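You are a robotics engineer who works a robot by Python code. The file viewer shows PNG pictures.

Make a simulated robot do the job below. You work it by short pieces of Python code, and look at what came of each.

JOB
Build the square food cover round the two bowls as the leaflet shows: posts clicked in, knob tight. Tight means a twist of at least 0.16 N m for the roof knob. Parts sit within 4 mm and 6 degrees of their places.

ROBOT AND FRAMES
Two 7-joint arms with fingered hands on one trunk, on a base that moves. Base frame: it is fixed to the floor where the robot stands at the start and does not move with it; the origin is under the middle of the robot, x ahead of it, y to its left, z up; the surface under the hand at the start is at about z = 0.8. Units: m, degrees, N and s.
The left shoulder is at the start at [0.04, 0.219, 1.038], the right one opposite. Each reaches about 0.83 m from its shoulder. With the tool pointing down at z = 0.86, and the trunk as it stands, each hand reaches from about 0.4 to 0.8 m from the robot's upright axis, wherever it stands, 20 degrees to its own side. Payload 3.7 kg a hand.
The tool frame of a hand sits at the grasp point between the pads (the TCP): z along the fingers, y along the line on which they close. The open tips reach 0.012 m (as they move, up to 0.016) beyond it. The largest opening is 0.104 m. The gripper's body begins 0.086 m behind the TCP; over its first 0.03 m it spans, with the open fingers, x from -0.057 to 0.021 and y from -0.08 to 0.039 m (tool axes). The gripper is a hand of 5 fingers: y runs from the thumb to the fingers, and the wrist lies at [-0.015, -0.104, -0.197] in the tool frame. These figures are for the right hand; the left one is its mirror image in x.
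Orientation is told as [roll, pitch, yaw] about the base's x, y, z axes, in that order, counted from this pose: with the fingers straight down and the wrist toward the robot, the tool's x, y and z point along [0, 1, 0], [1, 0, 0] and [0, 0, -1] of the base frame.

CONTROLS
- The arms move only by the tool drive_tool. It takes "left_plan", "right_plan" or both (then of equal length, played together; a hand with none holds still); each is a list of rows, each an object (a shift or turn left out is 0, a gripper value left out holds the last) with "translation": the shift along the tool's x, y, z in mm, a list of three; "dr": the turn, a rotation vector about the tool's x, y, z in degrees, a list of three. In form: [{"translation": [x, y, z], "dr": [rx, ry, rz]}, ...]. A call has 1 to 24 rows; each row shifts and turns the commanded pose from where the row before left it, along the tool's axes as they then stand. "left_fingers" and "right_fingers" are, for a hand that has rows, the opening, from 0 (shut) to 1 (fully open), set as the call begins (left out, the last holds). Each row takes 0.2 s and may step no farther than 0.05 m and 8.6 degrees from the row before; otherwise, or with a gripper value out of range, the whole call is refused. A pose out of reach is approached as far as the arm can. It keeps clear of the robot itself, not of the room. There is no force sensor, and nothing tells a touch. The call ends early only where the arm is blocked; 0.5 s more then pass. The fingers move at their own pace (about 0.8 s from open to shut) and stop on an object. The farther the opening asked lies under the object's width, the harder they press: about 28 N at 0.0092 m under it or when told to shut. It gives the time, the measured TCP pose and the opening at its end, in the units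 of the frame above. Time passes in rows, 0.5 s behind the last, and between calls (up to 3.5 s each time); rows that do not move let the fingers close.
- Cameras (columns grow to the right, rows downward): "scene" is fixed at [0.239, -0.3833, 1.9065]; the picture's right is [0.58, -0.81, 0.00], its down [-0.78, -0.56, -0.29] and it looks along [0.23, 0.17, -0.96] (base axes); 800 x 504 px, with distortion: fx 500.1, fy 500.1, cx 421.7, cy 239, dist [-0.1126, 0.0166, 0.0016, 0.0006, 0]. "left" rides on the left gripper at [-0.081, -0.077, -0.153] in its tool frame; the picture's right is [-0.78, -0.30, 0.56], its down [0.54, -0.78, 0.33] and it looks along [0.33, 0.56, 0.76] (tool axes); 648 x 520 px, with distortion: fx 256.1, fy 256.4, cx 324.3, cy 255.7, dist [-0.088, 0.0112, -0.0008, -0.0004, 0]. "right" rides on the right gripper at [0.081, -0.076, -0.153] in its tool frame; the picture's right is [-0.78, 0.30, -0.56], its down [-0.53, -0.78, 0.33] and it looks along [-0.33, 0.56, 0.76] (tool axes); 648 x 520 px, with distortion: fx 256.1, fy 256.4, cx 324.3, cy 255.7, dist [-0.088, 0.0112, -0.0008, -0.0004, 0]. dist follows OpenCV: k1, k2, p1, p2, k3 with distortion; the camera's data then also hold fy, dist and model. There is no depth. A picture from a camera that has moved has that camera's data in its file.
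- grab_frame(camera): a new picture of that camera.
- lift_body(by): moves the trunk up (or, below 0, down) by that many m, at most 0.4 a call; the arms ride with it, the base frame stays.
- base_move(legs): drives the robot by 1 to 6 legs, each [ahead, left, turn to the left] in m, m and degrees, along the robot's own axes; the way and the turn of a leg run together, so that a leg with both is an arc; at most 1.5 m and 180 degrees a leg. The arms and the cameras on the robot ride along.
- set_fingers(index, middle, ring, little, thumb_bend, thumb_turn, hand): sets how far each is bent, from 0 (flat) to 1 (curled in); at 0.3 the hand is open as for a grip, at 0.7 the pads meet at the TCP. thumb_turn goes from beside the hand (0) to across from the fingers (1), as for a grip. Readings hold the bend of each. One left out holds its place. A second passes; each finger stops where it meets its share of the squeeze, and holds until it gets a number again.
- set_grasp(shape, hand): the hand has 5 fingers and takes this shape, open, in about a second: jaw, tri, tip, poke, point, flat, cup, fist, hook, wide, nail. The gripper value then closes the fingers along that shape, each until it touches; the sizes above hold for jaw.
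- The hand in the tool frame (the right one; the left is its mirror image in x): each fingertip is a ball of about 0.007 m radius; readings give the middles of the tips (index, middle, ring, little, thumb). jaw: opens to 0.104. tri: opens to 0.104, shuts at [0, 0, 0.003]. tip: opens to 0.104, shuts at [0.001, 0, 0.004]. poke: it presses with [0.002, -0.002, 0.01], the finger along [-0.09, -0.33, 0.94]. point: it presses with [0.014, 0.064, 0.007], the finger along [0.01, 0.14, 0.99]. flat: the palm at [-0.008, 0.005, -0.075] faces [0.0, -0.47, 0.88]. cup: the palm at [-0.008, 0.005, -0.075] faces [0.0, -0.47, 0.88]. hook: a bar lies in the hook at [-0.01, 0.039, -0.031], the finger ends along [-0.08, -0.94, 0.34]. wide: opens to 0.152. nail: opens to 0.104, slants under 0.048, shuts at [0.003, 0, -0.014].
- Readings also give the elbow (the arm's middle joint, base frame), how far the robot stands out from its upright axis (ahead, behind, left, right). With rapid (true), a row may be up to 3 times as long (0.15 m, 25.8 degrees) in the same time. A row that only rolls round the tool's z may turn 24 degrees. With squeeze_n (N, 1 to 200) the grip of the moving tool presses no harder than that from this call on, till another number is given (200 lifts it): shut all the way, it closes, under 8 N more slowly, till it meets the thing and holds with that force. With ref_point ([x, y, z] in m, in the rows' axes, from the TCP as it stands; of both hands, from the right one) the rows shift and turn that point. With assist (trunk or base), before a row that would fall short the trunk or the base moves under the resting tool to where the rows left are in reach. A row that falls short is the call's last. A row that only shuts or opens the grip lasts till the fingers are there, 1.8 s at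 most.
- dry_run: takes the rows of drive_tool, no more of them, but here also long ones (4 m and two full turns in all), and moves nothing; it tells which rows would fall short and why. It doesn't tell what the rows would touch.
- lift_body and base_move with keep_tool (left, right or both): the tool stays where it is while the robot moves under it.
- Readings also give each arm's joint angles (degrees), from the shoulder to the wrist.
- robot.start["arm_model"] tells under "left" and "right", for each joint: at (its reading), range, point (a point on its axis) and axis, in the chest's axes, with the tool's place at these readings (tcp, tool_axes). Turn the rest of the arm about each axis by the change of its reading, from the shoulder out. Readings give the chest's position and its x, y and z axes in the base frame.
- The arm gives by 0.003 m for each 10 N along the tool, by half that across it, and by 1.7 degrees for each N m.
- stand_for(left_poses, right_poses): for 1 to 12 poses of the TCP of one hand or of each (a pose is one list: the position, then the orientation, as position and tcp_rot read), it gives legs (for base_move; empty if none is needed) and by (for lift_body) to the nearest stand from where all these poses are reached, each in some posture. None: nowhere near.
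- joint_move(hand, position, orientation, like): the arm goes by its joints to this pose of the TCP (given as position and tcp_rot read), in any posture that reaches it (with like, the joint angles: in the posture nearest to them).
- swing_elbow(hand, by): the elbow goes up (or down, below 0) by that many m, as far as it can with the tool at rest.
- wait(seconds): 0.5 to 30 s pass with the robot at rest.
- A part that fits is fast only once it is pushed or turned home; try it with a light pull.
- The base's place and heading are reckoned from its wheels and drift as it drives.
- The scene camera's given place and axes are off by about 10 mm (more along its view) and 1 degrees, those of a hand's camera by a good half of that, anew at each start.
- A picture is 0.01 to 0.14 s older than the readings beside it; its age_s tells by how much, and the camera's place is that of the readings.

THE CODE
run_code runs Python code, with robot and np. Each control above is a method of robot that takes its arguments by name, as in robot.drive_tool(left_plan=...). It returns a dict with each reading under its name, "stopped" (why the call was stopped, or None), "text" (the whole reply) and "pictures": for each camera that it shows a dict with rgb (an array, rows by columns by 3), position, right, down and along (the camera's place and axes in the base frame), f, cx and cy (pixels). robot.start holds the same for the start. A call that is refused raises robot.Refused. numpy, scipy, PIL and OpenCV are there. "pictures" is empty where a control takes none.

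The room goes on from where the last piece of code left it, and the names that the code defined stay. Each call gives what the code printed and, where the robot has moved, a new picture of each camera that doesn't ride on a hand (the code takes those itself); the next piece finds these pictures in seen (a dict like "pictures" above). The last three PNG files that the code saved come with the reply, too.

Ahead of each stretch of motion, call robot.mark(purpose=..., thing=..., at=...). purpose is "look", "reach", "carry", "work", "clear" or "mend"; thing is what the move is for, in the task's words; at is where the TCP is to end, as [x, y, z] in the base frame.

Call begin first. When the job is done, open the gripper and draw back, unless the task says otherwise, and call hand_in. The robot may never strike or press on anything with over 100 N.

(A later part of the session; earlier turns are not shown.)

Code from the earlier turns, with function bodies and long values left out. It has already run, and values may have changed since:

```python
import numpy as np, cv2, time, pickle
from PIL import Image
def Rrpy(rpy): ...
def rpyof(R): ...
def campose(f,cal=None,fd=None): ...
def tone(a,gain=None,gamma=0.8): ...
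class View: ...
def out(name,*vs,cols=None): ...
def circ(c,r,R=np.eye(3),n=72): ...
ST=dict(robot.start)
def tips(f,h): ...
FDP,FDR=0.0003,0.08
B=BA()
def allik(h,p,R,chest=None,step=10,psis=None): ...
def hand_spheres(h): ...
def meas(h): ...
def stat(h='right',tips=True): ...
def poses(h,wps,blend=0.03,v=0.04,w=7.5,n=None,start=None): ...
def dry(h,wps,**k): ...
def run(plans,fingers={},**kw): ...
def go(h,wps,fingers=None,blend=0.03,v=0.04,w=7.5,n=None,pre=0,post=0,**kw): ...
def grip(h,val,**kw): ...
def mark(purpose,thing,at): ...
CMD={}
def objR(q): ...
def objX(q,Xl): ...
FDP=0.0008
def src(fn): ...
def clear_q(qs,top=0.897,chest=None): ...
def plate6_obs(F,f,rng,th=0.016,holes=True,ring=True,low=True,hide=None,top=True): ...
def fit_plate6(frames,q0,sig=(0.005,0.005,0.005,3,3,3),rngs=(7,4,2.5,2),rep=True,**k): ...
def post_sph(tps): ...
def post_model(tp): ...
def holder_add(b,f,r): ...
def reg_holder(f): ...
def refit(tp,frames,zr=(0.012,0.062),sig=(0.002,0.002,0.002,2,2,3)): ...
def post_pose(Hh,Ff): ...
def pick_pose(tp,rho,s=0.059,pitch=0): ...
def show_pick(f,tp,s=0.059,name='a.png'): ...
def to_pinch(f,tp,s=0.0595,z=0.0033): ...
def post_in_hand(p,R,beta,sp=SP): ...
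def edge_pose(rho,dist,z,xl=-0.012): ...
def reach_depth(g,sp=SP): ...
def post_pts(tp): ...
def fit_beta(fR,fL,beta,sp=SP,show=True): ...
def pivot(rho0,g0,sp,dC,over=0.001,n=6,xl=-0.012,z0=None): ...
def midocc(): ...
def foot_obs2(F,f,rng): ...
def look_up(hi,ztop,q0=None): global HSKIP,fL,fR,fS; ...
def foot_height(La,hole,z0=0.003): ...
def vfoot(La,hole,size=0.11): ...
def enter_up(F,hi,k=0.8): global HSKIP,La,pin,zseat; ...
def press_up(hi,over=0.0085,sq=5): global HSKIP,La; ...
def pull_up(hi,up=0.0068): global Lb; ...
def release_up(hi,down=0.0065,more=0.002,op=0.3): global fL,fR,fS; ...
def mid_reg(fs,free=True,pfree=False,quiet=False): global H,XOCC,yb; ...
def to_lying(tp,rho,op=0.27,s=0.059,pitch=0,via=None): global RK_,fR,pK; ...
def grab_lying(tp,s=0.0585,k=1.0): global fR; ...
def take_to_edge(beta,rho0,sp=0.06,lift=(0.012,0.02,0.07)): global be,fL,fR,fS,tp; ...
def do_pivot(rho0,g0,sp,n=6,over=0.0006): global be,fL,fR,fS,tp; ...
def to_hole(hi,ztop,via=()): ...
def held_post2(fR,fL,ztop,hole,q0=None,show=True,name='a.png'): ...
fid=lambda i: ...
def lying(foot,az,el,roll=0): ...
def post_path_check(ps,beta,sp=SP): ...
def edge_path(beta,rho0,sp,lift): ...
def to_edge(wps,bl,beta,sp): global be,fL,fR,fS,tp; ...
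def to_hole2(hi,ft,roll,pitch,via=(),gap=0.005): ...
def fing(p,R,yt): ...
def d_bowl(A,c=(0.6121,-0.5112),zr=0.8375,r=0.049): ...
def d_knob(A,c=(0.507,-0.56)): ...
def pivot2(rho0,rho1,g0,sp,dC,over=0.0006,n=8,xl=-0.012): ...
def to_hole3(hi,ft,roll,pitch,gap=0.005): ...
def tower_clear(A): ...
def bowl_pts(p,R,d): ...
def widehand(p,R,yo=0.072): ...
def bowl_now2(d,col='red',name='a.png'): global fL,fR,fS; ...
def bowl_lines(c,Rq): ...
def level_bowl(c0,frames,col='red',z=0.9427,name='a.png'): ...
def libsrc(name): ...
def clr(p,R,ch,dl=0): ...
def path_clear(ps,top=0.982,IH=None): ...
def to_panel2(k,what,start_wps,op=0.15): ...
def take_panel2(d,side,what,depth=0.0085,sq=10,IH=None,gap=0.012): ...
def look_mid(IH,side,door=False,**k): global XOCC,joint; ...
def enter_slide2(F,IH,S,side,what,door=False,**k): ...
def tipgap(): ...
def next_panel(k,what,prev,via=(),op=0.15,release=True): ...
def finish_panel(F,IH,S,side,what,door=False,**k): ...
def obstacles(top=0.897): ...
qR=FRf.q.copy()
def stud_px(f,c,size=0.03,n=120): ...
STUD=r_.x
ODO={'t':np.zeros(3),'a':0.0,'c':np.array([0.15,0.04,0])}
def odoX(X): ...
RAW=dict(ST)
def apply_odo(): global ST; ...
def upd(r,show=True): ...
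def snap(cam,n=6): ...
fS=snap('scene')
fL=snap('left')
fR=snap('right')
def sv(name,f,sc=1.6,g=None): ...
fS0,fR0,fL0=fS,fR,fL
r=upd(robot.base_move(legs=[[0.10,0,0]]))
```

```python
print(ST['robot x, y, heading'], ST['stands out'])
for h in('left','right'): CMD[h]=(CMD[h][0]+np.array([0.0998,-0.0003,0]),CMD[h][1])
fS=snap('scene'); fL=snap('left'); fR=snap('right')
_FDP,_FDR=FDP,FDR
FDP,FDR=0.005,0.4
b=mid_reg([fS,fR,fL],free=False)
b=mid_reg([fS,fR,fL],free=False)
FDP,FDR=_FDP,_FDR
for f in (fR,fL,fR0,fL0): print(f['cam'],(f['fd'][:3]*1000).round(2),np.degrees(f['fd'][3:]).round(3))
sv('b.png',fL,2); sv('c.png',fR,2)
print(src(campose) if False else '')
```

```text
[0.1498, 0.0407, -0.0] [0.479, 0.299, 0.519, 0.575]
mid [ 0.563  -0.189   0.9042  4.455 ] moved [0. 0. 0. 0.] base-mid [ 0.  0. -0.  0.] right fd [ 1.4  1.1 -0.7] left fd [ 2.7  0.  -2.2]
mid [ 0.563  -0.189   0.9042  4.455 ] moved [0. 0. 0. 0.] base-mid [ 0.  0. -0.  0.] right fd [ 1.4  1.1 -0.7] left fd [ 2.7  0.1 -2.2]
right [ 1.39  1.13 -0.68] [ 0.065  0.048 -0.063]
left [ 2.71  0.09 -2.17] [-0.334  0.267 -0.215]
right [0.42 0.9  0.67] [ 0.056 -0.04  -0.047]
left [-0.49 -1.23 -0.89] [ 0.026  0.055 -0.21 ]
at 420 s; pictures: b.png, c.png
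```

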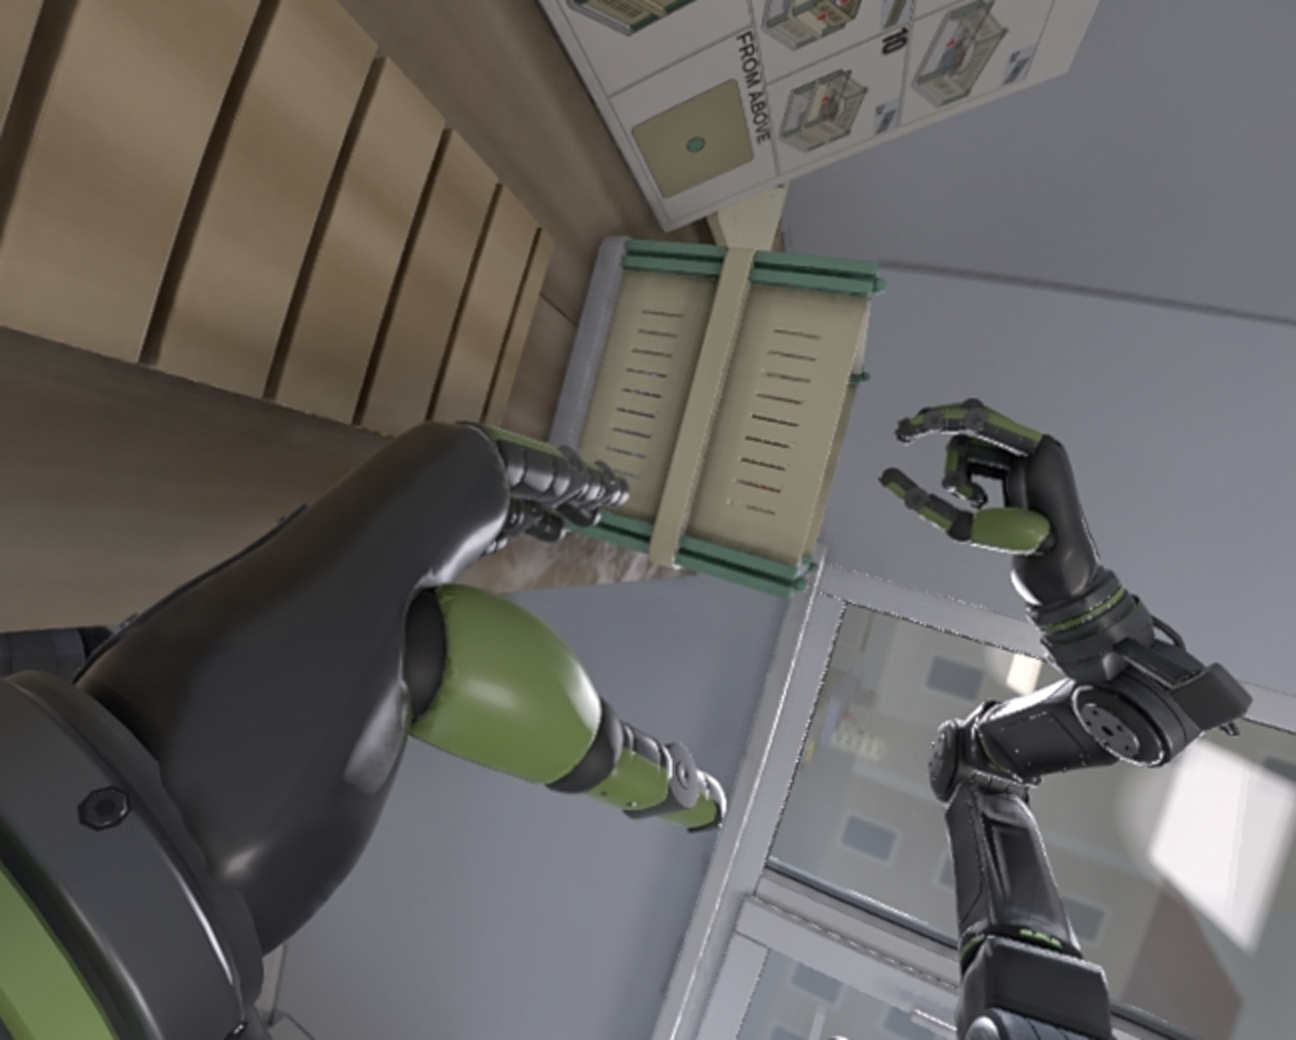

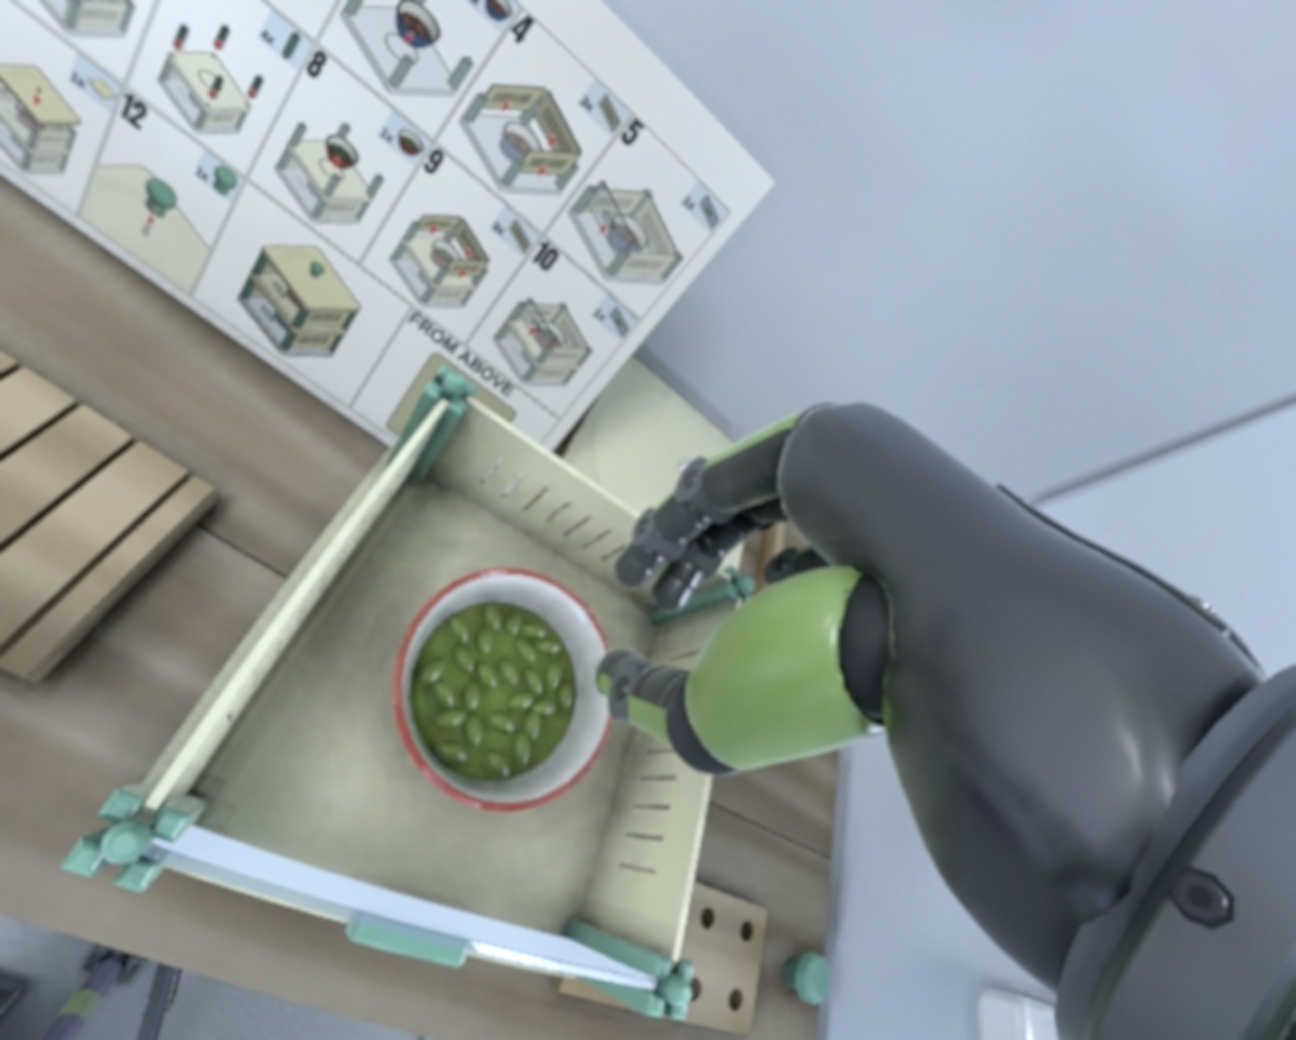

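```python
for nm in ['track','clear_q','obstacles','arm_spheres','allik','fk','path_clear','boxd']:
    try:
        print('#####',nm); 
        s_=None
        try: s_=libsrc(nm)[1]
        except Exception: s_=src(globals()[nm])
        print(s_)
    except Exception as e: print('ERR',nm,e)
```

```text
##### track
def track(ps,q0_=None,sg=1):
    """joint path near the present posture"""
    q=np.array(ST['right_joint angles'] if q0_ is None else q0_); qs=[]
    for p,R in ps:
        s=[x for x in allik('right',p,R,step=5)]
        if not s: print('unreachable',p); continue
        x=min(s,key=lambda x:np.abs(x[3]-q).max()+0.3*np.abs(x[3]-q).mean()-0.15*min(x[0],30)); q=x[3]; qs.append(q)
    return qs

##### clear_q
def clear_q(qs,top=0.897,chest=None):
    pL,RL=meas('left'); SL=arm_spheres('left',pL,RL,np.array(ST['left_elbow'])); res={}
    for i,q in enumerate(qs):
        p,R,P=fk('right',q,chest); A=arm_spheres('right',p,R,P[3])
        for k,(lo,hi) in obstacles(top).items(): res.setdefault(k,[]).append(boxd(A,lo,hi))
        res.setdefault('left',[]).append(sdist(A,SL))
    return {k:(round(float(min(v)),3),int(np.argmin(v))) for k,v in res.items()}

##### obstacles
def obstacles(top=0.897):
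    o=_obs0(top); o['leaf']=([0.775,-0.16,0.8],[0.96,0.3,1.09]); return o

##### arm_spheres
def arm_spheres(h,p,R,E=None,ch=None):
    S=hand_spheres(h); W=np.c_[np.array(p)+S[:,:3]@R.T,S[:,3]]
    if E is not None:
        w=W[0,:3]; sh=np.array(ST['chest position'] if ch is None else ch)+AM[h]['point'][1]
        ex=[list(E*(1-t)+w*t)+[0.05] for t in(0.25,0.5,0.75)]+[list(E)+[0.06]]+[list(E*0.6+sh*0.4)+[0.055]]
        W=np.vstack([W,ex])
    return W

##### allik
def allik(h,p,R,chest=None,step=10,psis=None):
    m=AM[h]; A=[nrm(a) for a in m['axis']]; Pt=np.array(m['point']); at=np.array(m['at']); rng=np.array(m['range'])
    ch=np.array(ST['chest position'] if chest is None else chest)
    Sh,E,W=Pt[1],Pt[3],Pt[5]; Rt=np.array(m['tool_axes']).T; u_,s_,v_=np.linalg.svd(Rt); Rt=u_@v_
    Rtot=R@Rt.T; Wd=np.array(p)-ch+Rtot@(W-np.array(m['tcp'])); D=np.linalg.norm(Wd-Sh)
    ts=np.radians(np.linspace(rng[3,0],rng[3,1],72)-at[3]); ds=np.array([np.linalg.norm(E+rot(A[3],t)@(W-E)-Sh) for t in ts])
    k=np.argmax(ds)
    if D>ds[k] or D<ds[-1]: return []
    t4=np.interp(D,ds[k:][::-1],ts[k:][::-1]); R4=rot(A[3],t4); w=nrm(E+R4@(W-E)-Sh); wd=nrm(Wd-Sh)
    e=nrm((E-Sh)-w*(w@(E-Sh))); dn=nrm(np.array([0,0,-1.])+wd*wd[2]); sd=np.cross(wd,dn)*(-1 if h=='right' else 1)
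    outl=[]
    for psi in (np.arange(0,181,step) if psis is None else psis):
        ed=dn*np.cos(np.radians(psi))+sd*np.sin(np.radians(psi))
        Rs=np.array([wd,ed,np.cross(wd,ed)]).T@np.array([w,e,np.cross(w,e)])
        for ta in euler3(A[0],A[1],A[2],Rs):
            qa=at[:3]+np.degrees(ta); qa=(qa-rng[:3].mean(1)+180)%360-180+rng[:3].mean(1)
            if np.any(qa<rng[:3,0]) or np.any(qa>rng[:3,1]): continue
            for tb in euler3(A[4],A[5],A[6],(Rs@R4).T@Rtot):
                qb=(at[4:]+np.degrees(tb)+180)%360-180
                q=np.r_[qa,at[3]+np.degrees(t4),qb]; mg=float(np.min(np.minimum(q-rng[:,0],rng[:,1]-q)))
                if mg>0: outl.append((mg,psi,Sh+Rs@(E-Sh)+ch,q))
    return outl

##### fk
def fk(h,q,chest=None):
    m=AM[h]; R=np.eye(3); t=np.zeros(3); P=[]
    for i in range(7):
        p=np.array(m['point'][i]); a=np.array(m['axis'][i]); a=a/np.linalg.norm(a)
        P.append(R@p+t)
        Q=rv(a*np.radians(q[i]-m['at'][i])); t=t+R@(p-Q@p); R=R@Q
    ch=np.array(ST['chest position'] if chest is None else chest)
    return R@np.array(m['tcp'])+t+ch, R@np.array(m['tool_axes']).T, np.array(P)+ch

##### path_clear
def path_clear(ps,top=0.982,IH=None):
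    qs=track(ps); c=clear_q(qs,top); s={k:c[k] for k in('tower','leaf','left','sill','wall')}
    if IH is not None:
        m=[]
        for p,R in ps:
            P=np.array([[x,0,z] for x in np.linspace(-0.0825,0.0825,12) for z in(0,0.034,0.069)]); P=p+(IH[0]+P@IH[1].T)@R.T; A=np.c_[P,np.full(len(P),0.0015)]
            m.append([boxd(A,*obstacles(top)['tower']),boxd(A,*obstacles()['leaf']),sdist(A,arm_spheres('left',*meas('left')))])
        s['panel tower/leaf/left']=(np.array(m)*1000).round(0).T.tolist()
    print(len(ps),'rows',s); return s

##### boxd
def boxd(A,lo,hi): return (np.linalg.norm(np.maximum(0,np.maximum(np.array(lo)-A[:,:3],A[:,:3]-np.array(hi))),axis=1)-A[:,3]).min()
at 420 s; pictures: none, as the robot has not moved
```

```python
print(obstacles(0.982))
print(STUD,qR)
for yw in (4,8,12,16,20):
    Rg=Rrpy([0,0,yw]); p=np.r_[STUD[:2],0.857]
    wps=[(np.array([0.72,-0.255,1.02]),Rrpy([0,-2,yw*0.6])),(np.r_[p[:2]-[0.0,0],0.92],Rg),(p,Rg)]
    ps=poses('right',wps,blend=0.06)
    print('yaw',yw,end=' '); path_clear(ps)
    s=allik('right',p,Rg,step=5); 
    print('   ',[(int(x[1]),round(x[0]),clear_q([x[3]],0.982)['tower'][0]) for x in s if x[3][5]<0][::2])
print(hand_spheres('right').round(3))
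```

```text
{'tower': ([np.float64(0.45501398927537573), np.float64(-0.2970217943959556), 0.8], [np.float64(0.6710139892753757), np.float64(-0.0810217943959556), 0.982]), 'table': ([0.42, -0.62, 0.5], [1.0, 1.0, 0.8]), 'sill': ([-1, -0.8, 0.95], [0.53, -0.57, 0.985]), 'wall': ([-1, -0.9, 0], [1.2, -0.61, 2]), 'back': ([0.96, -1, 0], [1.2, 1, 2]), 'bowl': ([0.562, -0.561, 0.8], [0.662, -0.461, 0.841]), 'posts': ([0.45, -0.58, 0.8], [0.55, -0.34, 0.86]), 'rack': ([0.455, 0.12, 0.8], [0.63, 0.24, 0.876]), 'leaf': ([0.775, -0.16, 0.8], [0.96, 0.3, 1.09])}
[ 0.8438 -0.2715  0.8512] [ 0.8441 -0.2712  0.8334  0.0436 -0.0413  2.1059]
yaw 4 11 rows {'tower': (0.006, 4), 'leaf': (0.006, 9), 'left': (0.221, 0), 'sill': (0.191, 0), 'wall': (0.081, 0)}
    [(0, 32, 0.012), (10, 36, 0.014), (20, 37, 0.018), (30, 37, 0.023), (40, 37, 0.027), (50, 37, 0.029), (60, 37, 0.032), (70, 37, 0.035), (80, 37, 0.039), (90, 37, 0.039), (100, 37, 0.039), (110, 37, 0.039), (120, 27, 0.039), (130, 16, 0.039), (140, 6, 0.039)]
yaw 8 11 rows {'tower': (0.006, 4), 'leaf': (0.014, 9), 'left': (0.222, 0), 'sill': (0.191, 0), 'wall': (0.081, 0)}
    [(0, 33, 0.018), (10, 35, 0.019), (20, 35, 0.022), (30, 35, 0.026), (40, 35, 0.028), (50, 35, 0.03), (60, 35, 0.033), (70, 35, 0.036), (80, 35, 0.039), (90, 35, 0.04), (100, 35, 0.04), (110, 35, 0.04), (120, 28, 0.04), (130, 17, 0.04), (140, 6, 0.04)]
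yaw 12 11 rows {'tower': (0.006, 4), 'leaf': (0.023, 9), 'left': (0.222, 0), 'sill': (0.191, 0), 'wall': (0.08, 0)}
    [(0, 32, 0.025), (10, 32, 0.026), (20, 32, 0.026), (30, 32, 0.028), (40, 32, 0.029), (50, 32, 0.032), (60, 32, 0.034), (70, 32, 0.037), (80, 32, 0.04), (90, 32, 0.042), (100, 32, 0.042), (110, 32, 0.042), (120, 28, 0.042), (130, 17, 0.042), (140, 7, 0.042)]
yaw 16 11 rows {'tower': (0.006, 4), 'leaf': (0.031, 9), 'left': (0.222, 0), 'sill': (0.19, 0), 'wall': (0.08, 0)}
    [(0, 29, 0.028), (10, 29, 0.028), (20, 29, 0.029), (30, 29, 0.03), (40, 29, 0.032), (50, 29, 0.034), (60, 29, 0.036), (70, 29, 0.039), (80, 29, 0.041), (90, 29, 0.044), (100, 29, 0.045), (110, 29, 0.045), (120, 28, 0.045), (130, 18, 0.045), (140, 5, 0.045)]
yaw 20 11 rows {'tower': (0.006, 4), 'leaf': (0.039, 9), 'left': (0.223, 0), 'sill': (0.19, 0), 'wall': (0.08, 0)}
    [(0, 24, 0.031), (10, 24, 0.031), (20, 24, 0.032), (30, 24, 0.033), (40, 24, 0.035), (50, 24, 0.037), (60, 24, 0.038), (70, 24, 0.041), (80, 24, 0.043), (90, 24, 0.045), (100, 24, 0.045), (110, 24, 0.045), (120, 24, 0.045), (130, 13, 0.045)]
[[-0.015 -0.104 -0.197  0.062]
 [-0.015 -0.07  -0.15   0.042]
 [-0.016 -0.038 -0.12   0.042]
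 [-0.017 -0.005 -0.09   0.042]
 [-0.017  0.015 -0.065  0.032]
 [-0.017  0.032 -0.04   0.032]
 [-0.017  0.05  -0.015  0.032]
 [ 0.    -0.04  -0.09   0.016]
 [ 0.    -0.047 -0.06   0.016]
 [ 0.    -0.053 -0.03   0.016]
 [ 0.    -0.06   0.     0.016]
 [ 0.084 -0.082 -0.163  0.032]
 [ 0.08  -0.09  -0.175  0.015]
 [ 0.05  -0.08  -0.162  0.015]
 [ 0.02  -0.07  -0.15   0.015]]
at 420 s; pictures: none, as the robot has not moved
```

```python
RgR=Rrpy([0,0,16]); pS=np.r_[STUD[:2],0.857]
wps=[(np.array([0.755,-0.262,1.022]),Rrpy([0,-1,13])),(np.r_[pS[:2],0.915],RgR),(np.r_[pS[:2],0.885],RgR)]
ps=poses('right',wps,blend=0.06); s=path_clear(ps); d=dry('right',wps,blend=0.06)
for p,R in ps: print(p.round(3),end='; ')
```

```text
10 rows {'tower': (0.017, 4), 'leaf': (0.031, 9), 'left': (0.223, 0), 'sill': (0.191, 0), 'wall': (0.081, 0)}
dry 10 every row is in reach
[ 0.598 -0.203  1.02 ]; [ 0.634 -0.217  1.02 ]; [ 0.67  -0.23   1.021]; [ 0.705 -0.243  1.021]; [ 0.741 -0.255  1.014]; [ 0.773 -0.263  0.996]; [ 0.8   -0.267  0.968]; [ 0.823 -0.269  0.939]; [ 0.843 -0.271  0.906]; [ 0.844 -0.271  0.885];
at 420 s; pictures: scene
```

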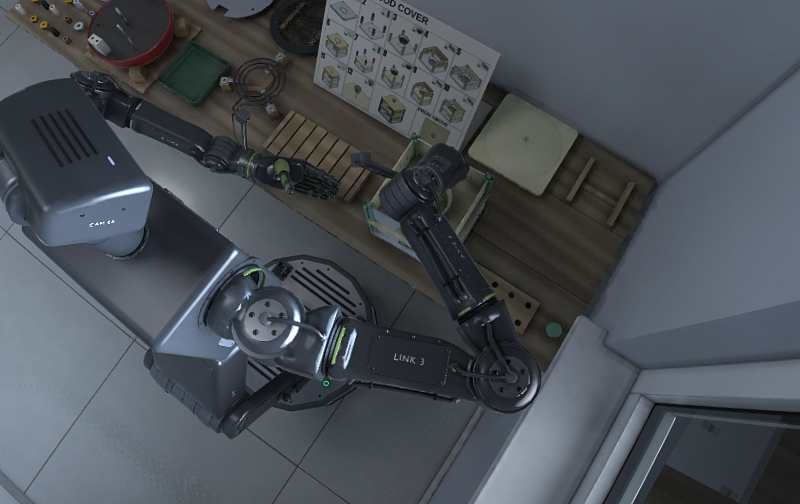

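```python
mark('reach','roof',pS)
r=go('right',wps,blend=0.06)
stat('right')
fS=snap('scene'); fR=snap('right'); fL=snap('left')
sv('a.png',fS,2); sv('c.png',fR,2)
```

```text
right t=422.0 [ 0.844  -0.2706  0.8878] [0.2, 0.0, 16.1] err mm [0.2 0.9 2.8] deg [0.19 0.06 0.1 ] gap 0.02 elb [0.4558, -0.3334, 1.1437] q [72, 32, -78, 39, 86, -44, -13] chest [0.1516, 0.0387, 1.2226]
   bend [0.62, 0.63, 0.95, 0.96, 0.62, 1.0] tips [[9.3, 17.3, 4.0], [-7.9, 17.5, 3.7], [-24.6, -6.0, -55.5], [-36.6, -8.3, -62.3], [-0.4, -18.4, 3.2]]
at 422 s; pictures: scene, a.png, c.png
```

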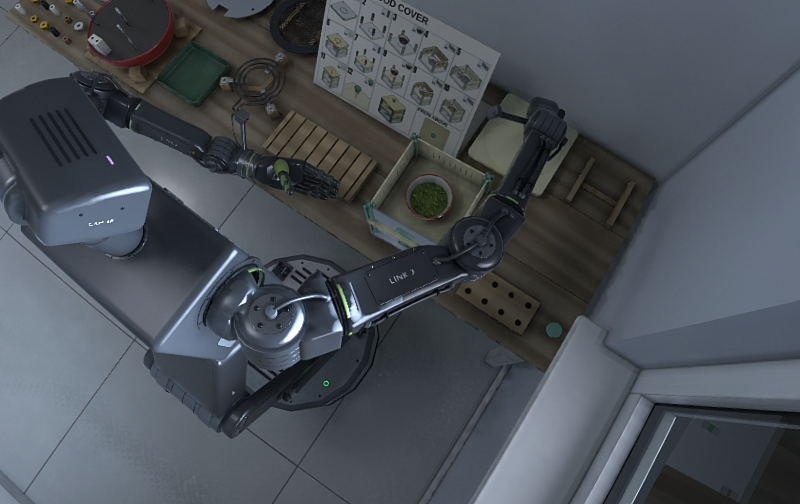

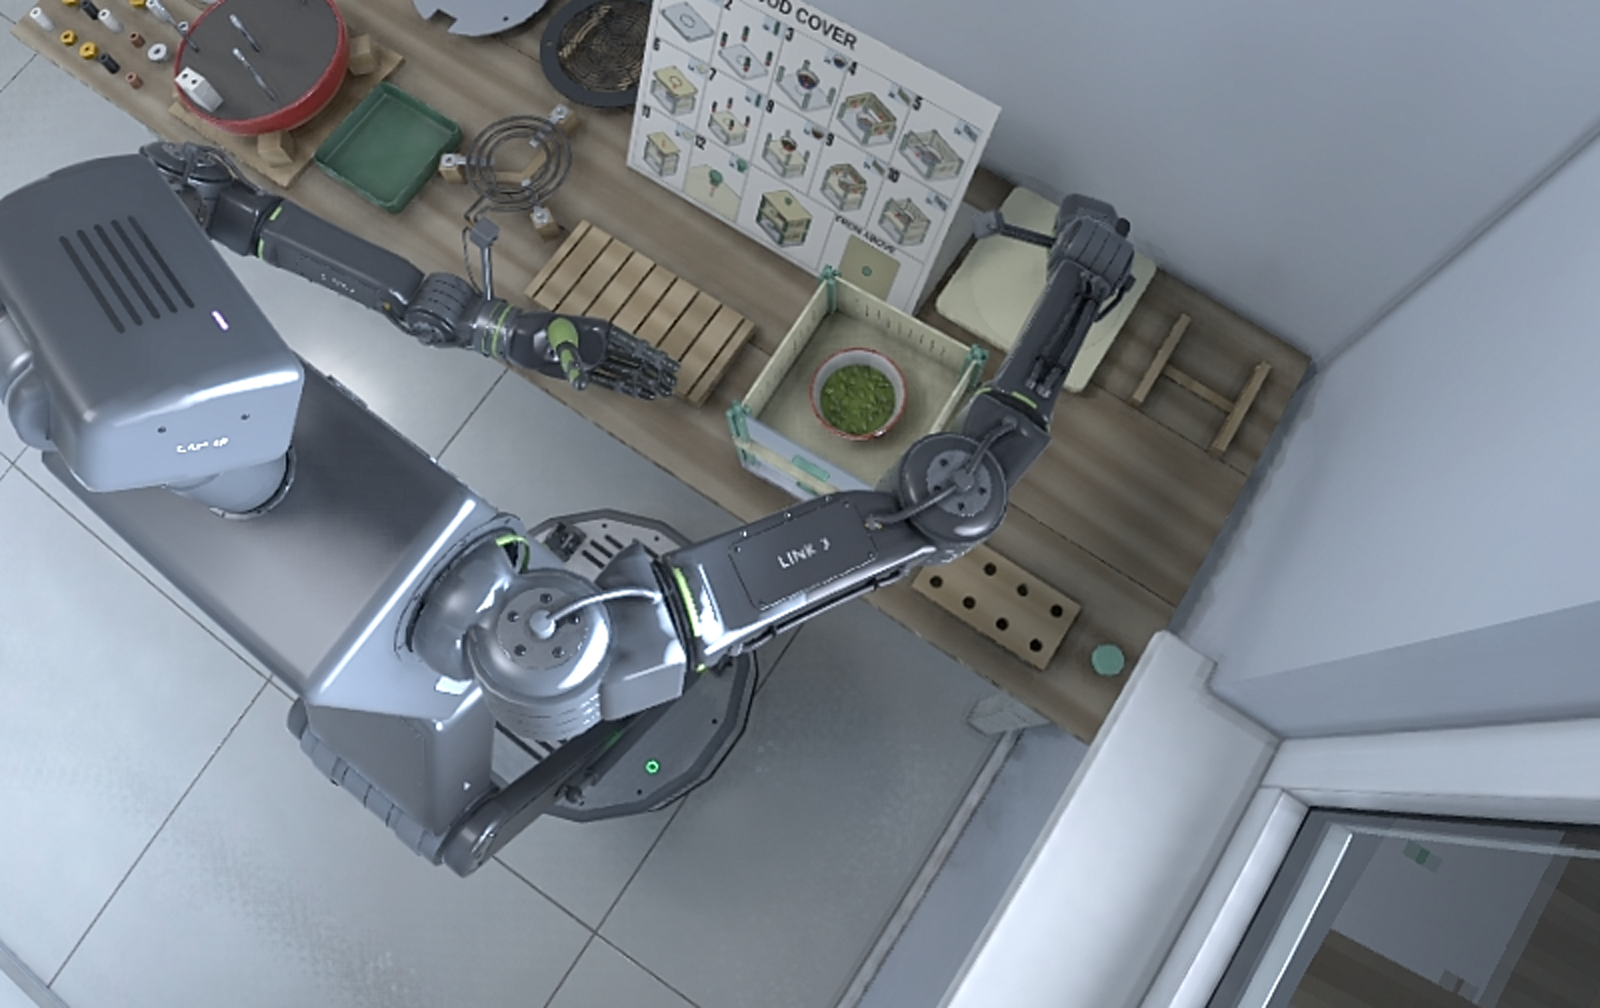

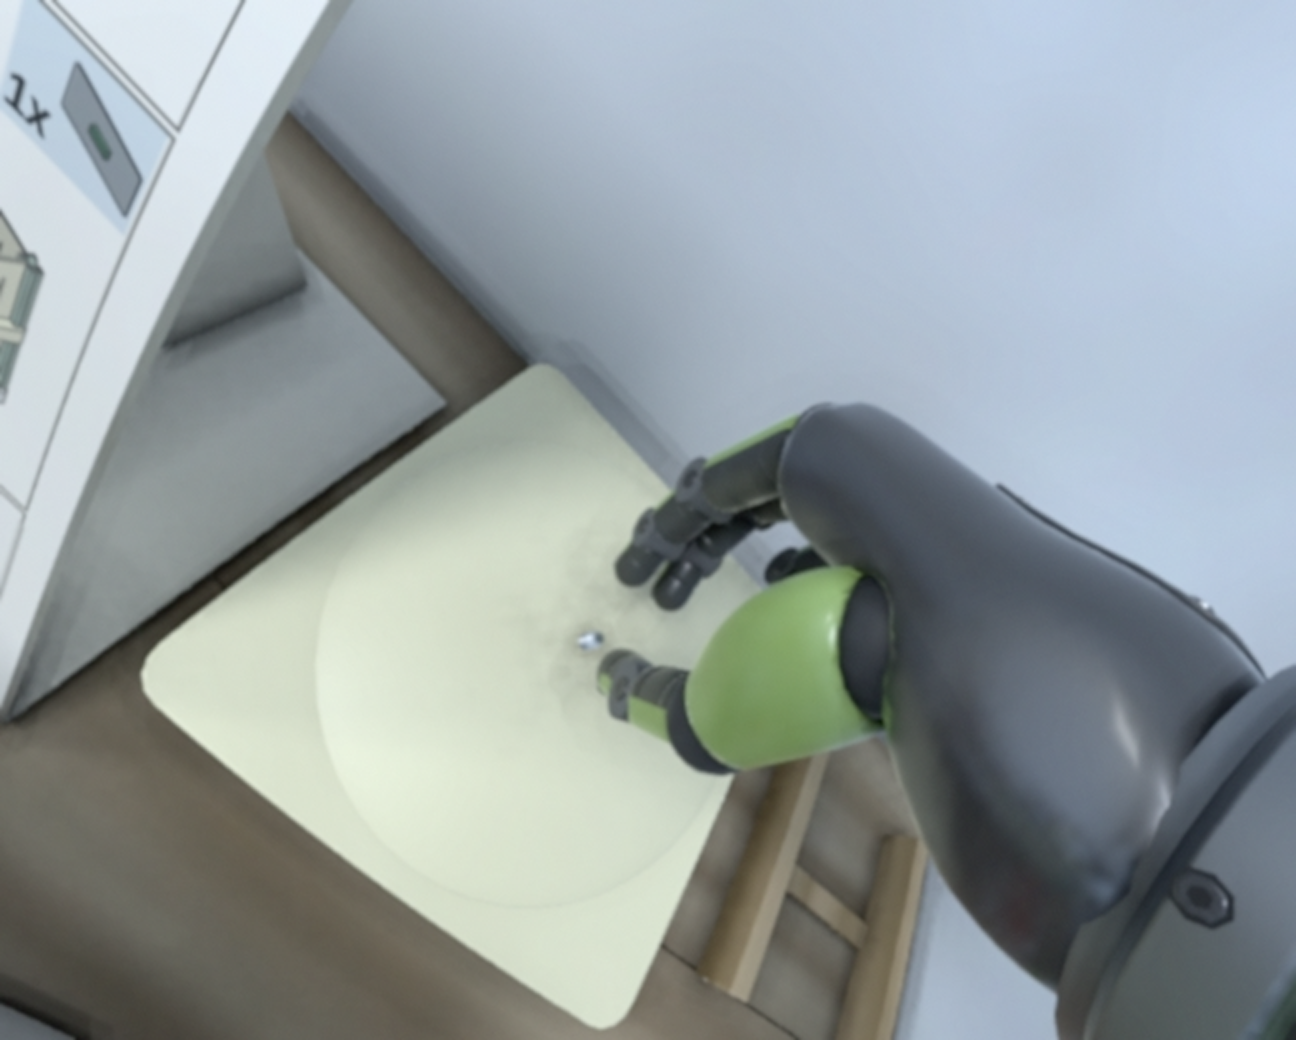

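```python
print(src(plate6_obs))
F=fit_plate6([fR],qR,th=0.010,holes=False,ring=False)
F2=fit_plate6([fS],qR,th=0.010,holes=False,ring=False)
v=View(fR,STUD,0.04,N=800,gamma=1.0)
def cyl(c,r,z0,z1): return [circ(np.r_[c[:2],z0],r),circ(np.r_[c[:2],z1],r)]
try: v.lines(cyl(STUD,0.003,0.8452,0.8572))
except Exception as e: print(e)
v2=View(fR,STUD,0.04,N=800,gamma=1.0)
out('a.png',v,v2)
```

```text
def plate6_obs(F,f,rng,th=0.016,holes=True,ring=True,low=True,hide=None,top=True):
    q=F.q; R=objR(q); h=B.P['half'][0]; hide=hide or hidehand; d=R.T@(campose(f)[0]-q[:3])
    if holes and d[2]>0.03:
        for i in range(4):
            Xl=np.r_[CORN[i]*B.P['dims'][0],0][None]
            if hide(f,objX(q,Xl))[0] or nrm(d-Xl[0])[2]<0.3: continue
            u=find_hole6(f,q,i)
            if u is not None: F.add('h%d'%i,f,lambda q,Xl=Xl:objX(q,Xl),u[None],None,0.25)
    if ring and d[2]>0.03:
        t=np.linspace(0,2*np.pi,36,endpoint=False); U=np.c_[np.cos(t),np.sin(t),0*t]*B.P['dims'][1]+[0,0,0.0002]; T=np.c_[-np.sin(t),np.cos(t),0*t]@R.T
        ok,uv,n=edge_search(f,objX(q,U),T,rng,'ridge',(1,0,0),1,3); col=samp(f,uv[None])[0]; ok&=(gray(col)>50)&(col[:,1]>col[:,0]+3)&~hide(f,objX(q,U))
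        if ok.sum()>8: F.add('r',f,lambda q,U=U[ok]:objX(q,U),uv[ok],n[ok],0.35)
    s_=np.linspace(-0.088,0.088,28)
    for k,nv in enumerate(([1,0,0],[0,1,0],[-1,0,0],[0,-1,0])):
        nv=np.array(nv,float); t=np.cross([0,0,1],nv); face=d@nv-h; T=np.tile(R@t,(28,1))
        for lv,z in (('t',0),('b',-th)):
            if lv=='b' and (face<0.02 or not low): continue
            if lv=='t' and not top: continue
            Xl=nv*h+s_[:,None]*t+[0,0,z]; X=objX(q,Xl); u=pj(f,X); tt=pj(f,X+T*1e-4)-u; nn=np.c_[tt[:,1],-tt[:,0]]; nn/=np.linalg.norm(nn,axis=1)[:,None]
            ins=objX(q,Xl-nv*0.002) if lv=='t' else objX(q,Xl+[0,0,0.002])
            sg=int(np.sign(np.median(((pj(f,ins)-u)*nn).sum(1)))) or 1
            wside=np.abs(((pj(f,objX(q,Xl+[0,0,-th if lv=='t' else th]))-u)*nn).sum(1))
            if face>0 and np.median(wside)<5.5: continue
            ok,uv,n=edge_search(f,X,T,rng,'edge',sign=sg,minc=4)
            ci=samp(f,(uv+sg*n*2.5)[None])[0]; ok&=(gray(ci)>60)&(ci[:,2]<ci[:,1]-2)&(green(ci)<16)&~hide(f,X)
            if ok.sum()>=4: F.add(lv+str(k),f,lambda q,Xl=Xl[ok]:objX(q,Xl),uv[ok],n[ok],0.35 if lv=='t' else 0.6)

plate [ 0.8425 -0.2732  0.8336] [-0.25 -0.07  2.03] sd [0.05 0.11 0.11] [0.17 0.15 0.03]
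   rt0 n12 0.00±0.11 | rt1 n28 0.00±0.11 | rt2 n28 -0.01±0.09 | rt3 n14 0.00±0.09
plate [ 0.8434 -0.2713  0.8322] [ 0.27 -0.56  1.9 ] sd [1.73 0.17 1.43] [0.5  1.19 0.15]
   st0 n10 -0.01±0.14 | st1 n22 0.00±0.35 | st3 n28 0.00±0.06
at 422 s; pictures: a.png
```

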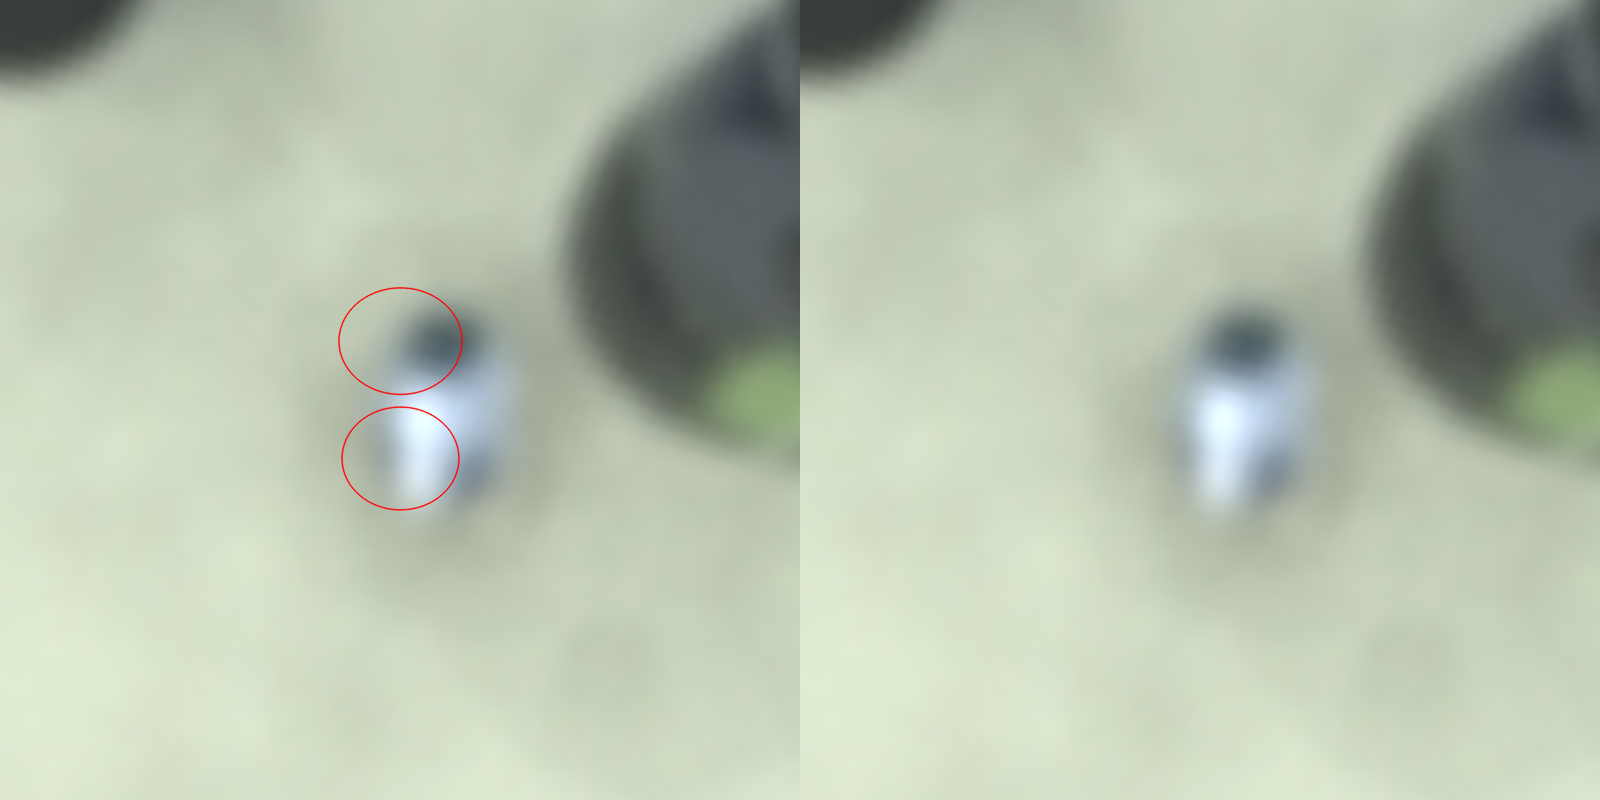

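```python
def studc(q,z0=0.0118,z1=0.0238,r=0.003):
    t=np.linspace(0,2*np.pi,40); return [objX(q,np.c_[r*np.cos(t),r*np.sin(t),0*t+z]) for z in(z0,z1)]
v=View(fR,STUD+[0,0,0.01],0.07,N=900,gamma=1.0).lines(studc(F.q)).ball(tips(fR,'right')[[0,1,4]])
v2=View(fR,STUD,0.025,N=900,gamma=1.0).lines(studc(F.q))
out('a.png',v,v2)
Xs=objX(F.q,np.array([[0,0,0.0118],[0,0,0.0238]])); print((Xs-fR['tp'])@fR['tR']*1000)
```

```text
[[-2.2121 -2.1876 42.3728]
 [-2.1154 -2.1878 30.3732]]
at 422 s; pictures: a.png
```

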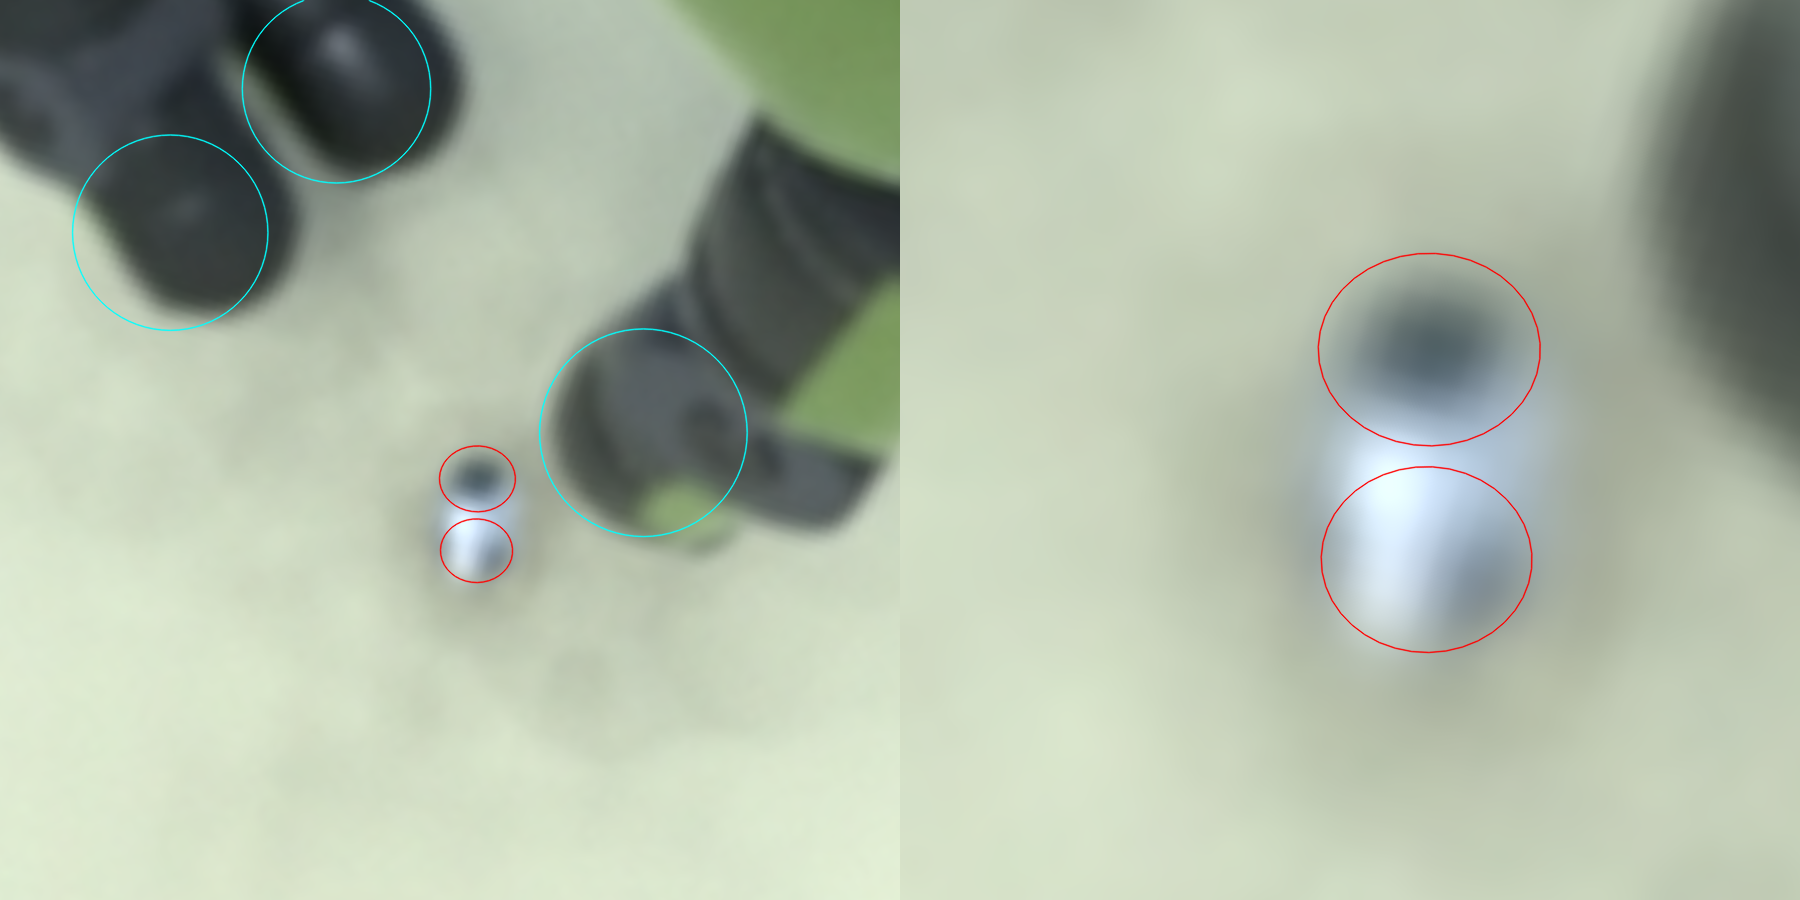

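```python
RoofF=F
def roof_in_tool(f,q0,rep=True,low=True):
    F=fit_plate6([f],q0,th=0.010,holes=False,ring=False,rep=rep,low=low)
    Xs=objX(F.q,np.array([[0,0,0.0118],[0,0,0.0238]])); t=(Xs-f['tp'])@f['tR']*1000
    Rr=f['tR'].T@objR(F.q)
    print('stud base/top in tool',t.round(2).tolist(),'rel yaw %.2f'%(F.q[5]-rpyof(f['tR'])[2]))
    return F
p=CMD['right'][0]+RgR@np.array([-0.0014,-0.0037,0.0300])
r=go('right',[(np.r_[p[:2],p[2]+0.012],RgR),(p,RgR)],blend=0.005,v=0.015,post=1)
stat('right'); fR=snap('right'); F=roof_in_tool(fR,qR)
v=View(fR,STUD,0.07,N=900,gamma=1.0).lines(studc(F.q)); v2=View(fR,STUD,0.07,N=900,gamma=1.0)
out('a.png',v,v2)
```

```text
right t=423.0 [ 0.8411 -0.2724  0.8582] [0.2, -0.1, 16.1] err mm [0.4 1.4 3.2] deg [ 0.22 -0.04  0.1 ] gap 0.02 elb [0.4609, -0.3205, 1.1269] q [69, 30, -76, 36, 87, -41, -17] chest [0.1511, 0.0391, 1.2226]
   bend [0.62, 0.63, 0.95, 0.96, 0.62, 1.0] tips [[9.3, 17.3, 4.0], [-7.9, 17.5, 3.7], [-24.6, -6.0, -55.5], [-36.6, -8.3, -62.3], [-0.4, -18.4, 3.2]]
plate [ 0.8426 -0.273   0.8341] [-0.13 -0.1   2.05] sd [0.04 0.11 0.09] [0.15 0.12 0.03]
   rt0 n12 -0.10±0.13 | rt1 n28 0.00±0.12 | rt2 n25 -0.00±0.09 | rt3 n13 0.01±0.06
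stud base/top in tool [[-0.99, 1.23, 12.25], [-0.92, 1.24, 0.25]] rel yaw -14.05
at 423 s; pictures: scene, a.png
```

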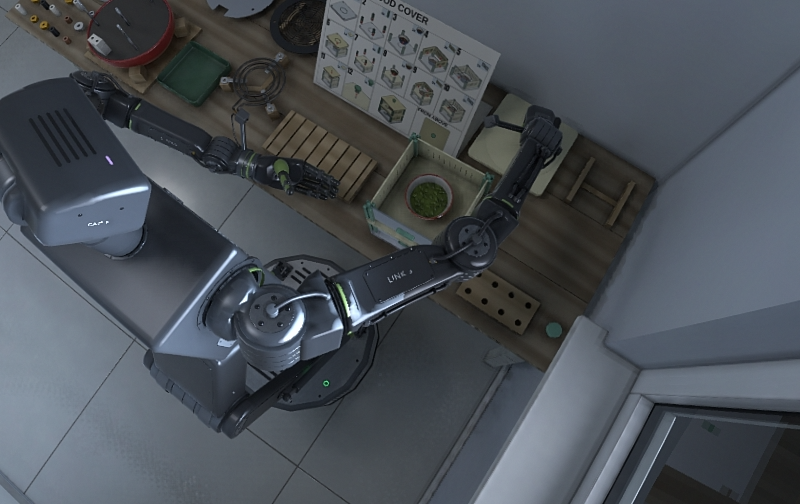

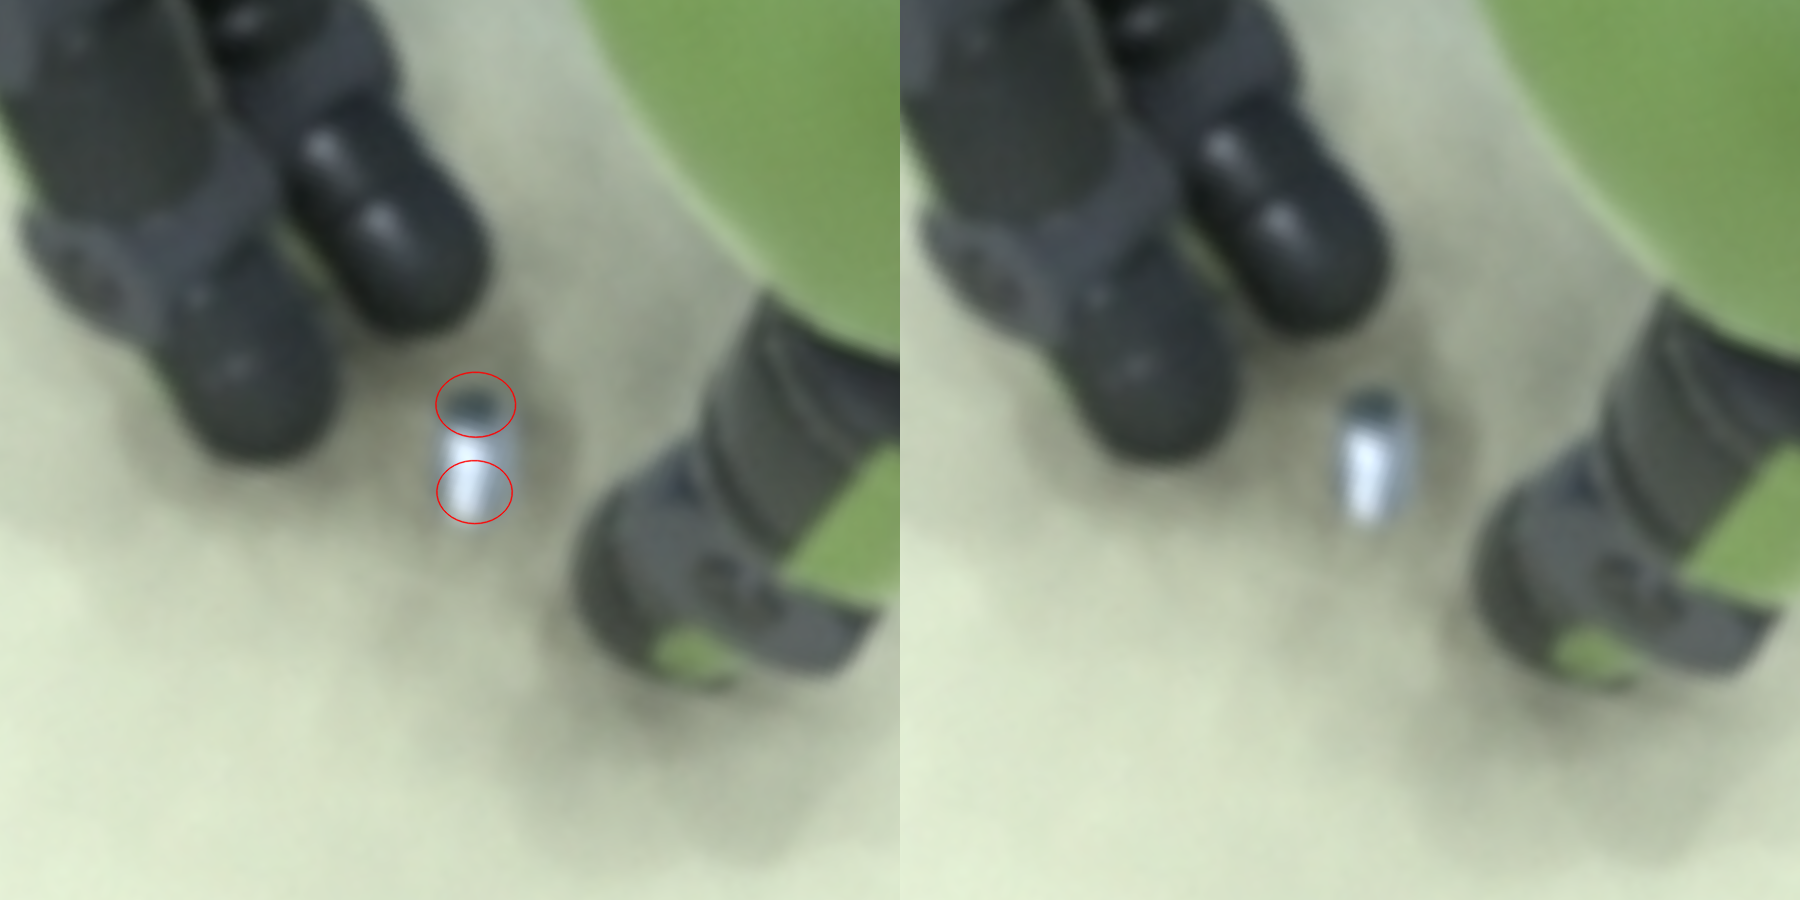

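```python
p=CMD['right'][0]+[0,0,-0.0014]
r=run({'right':[(p,RgR)]})
r=grip('right',0,squeeze_n=12)
stat('right'); fR=snap('right'); F=roof_in_tool(fR,qR)
v=View(fR,STUD,0.07,N=900,gamma=1.0).lines(studc(F.q)).ball(tips(fR,'right')[[0,1,4]]); v2=View(fR,STUD,0.07,N=900,gamma=0.7)
out('a.png',v,v2)
```

```text
right t=424.0 [ 0.8399 -0.2725  0.8595] [0.3, 0.1, 16.0] err mm [-0.8  1.3  5.9] deg [ 0.26  0.18 -0.  ] gap 0.0043 elb [0.4596, -0.3184, 1.1294] q [69, 29, -76, 34, 88, -42, -18] chest [0.15, 0.039, 1.2232]
   bend [0.68, 0.69, 0.95, 0.96, 0.67, 1.0] tips [[8.5, 8.3, 3.7], [-8.3, 9.0, 3.5], [-24.6, -6.0, -55.5], [-36.6, -8.3, -62.3], [-1.4, -16.8, 3.9]]
plate [ 0.8452 -0.2713  0.8352] [-0.16 -0.12  2.02] sd [0.04 0.11 0.09] [0.16 0.12 0.03]
   rt0 n13 -0.01±0.11 | rt1 n28 0.00±0.12 | rt2 n26 0.00±0.08 | rt3 n12 0.00±0.07
stud base/top in tool [[-0.34, 5.4, 12.46], [-0.24, 5.36, 0.46]] rel yaw -13.98
at 424 s; pictures: scene, a.png
```

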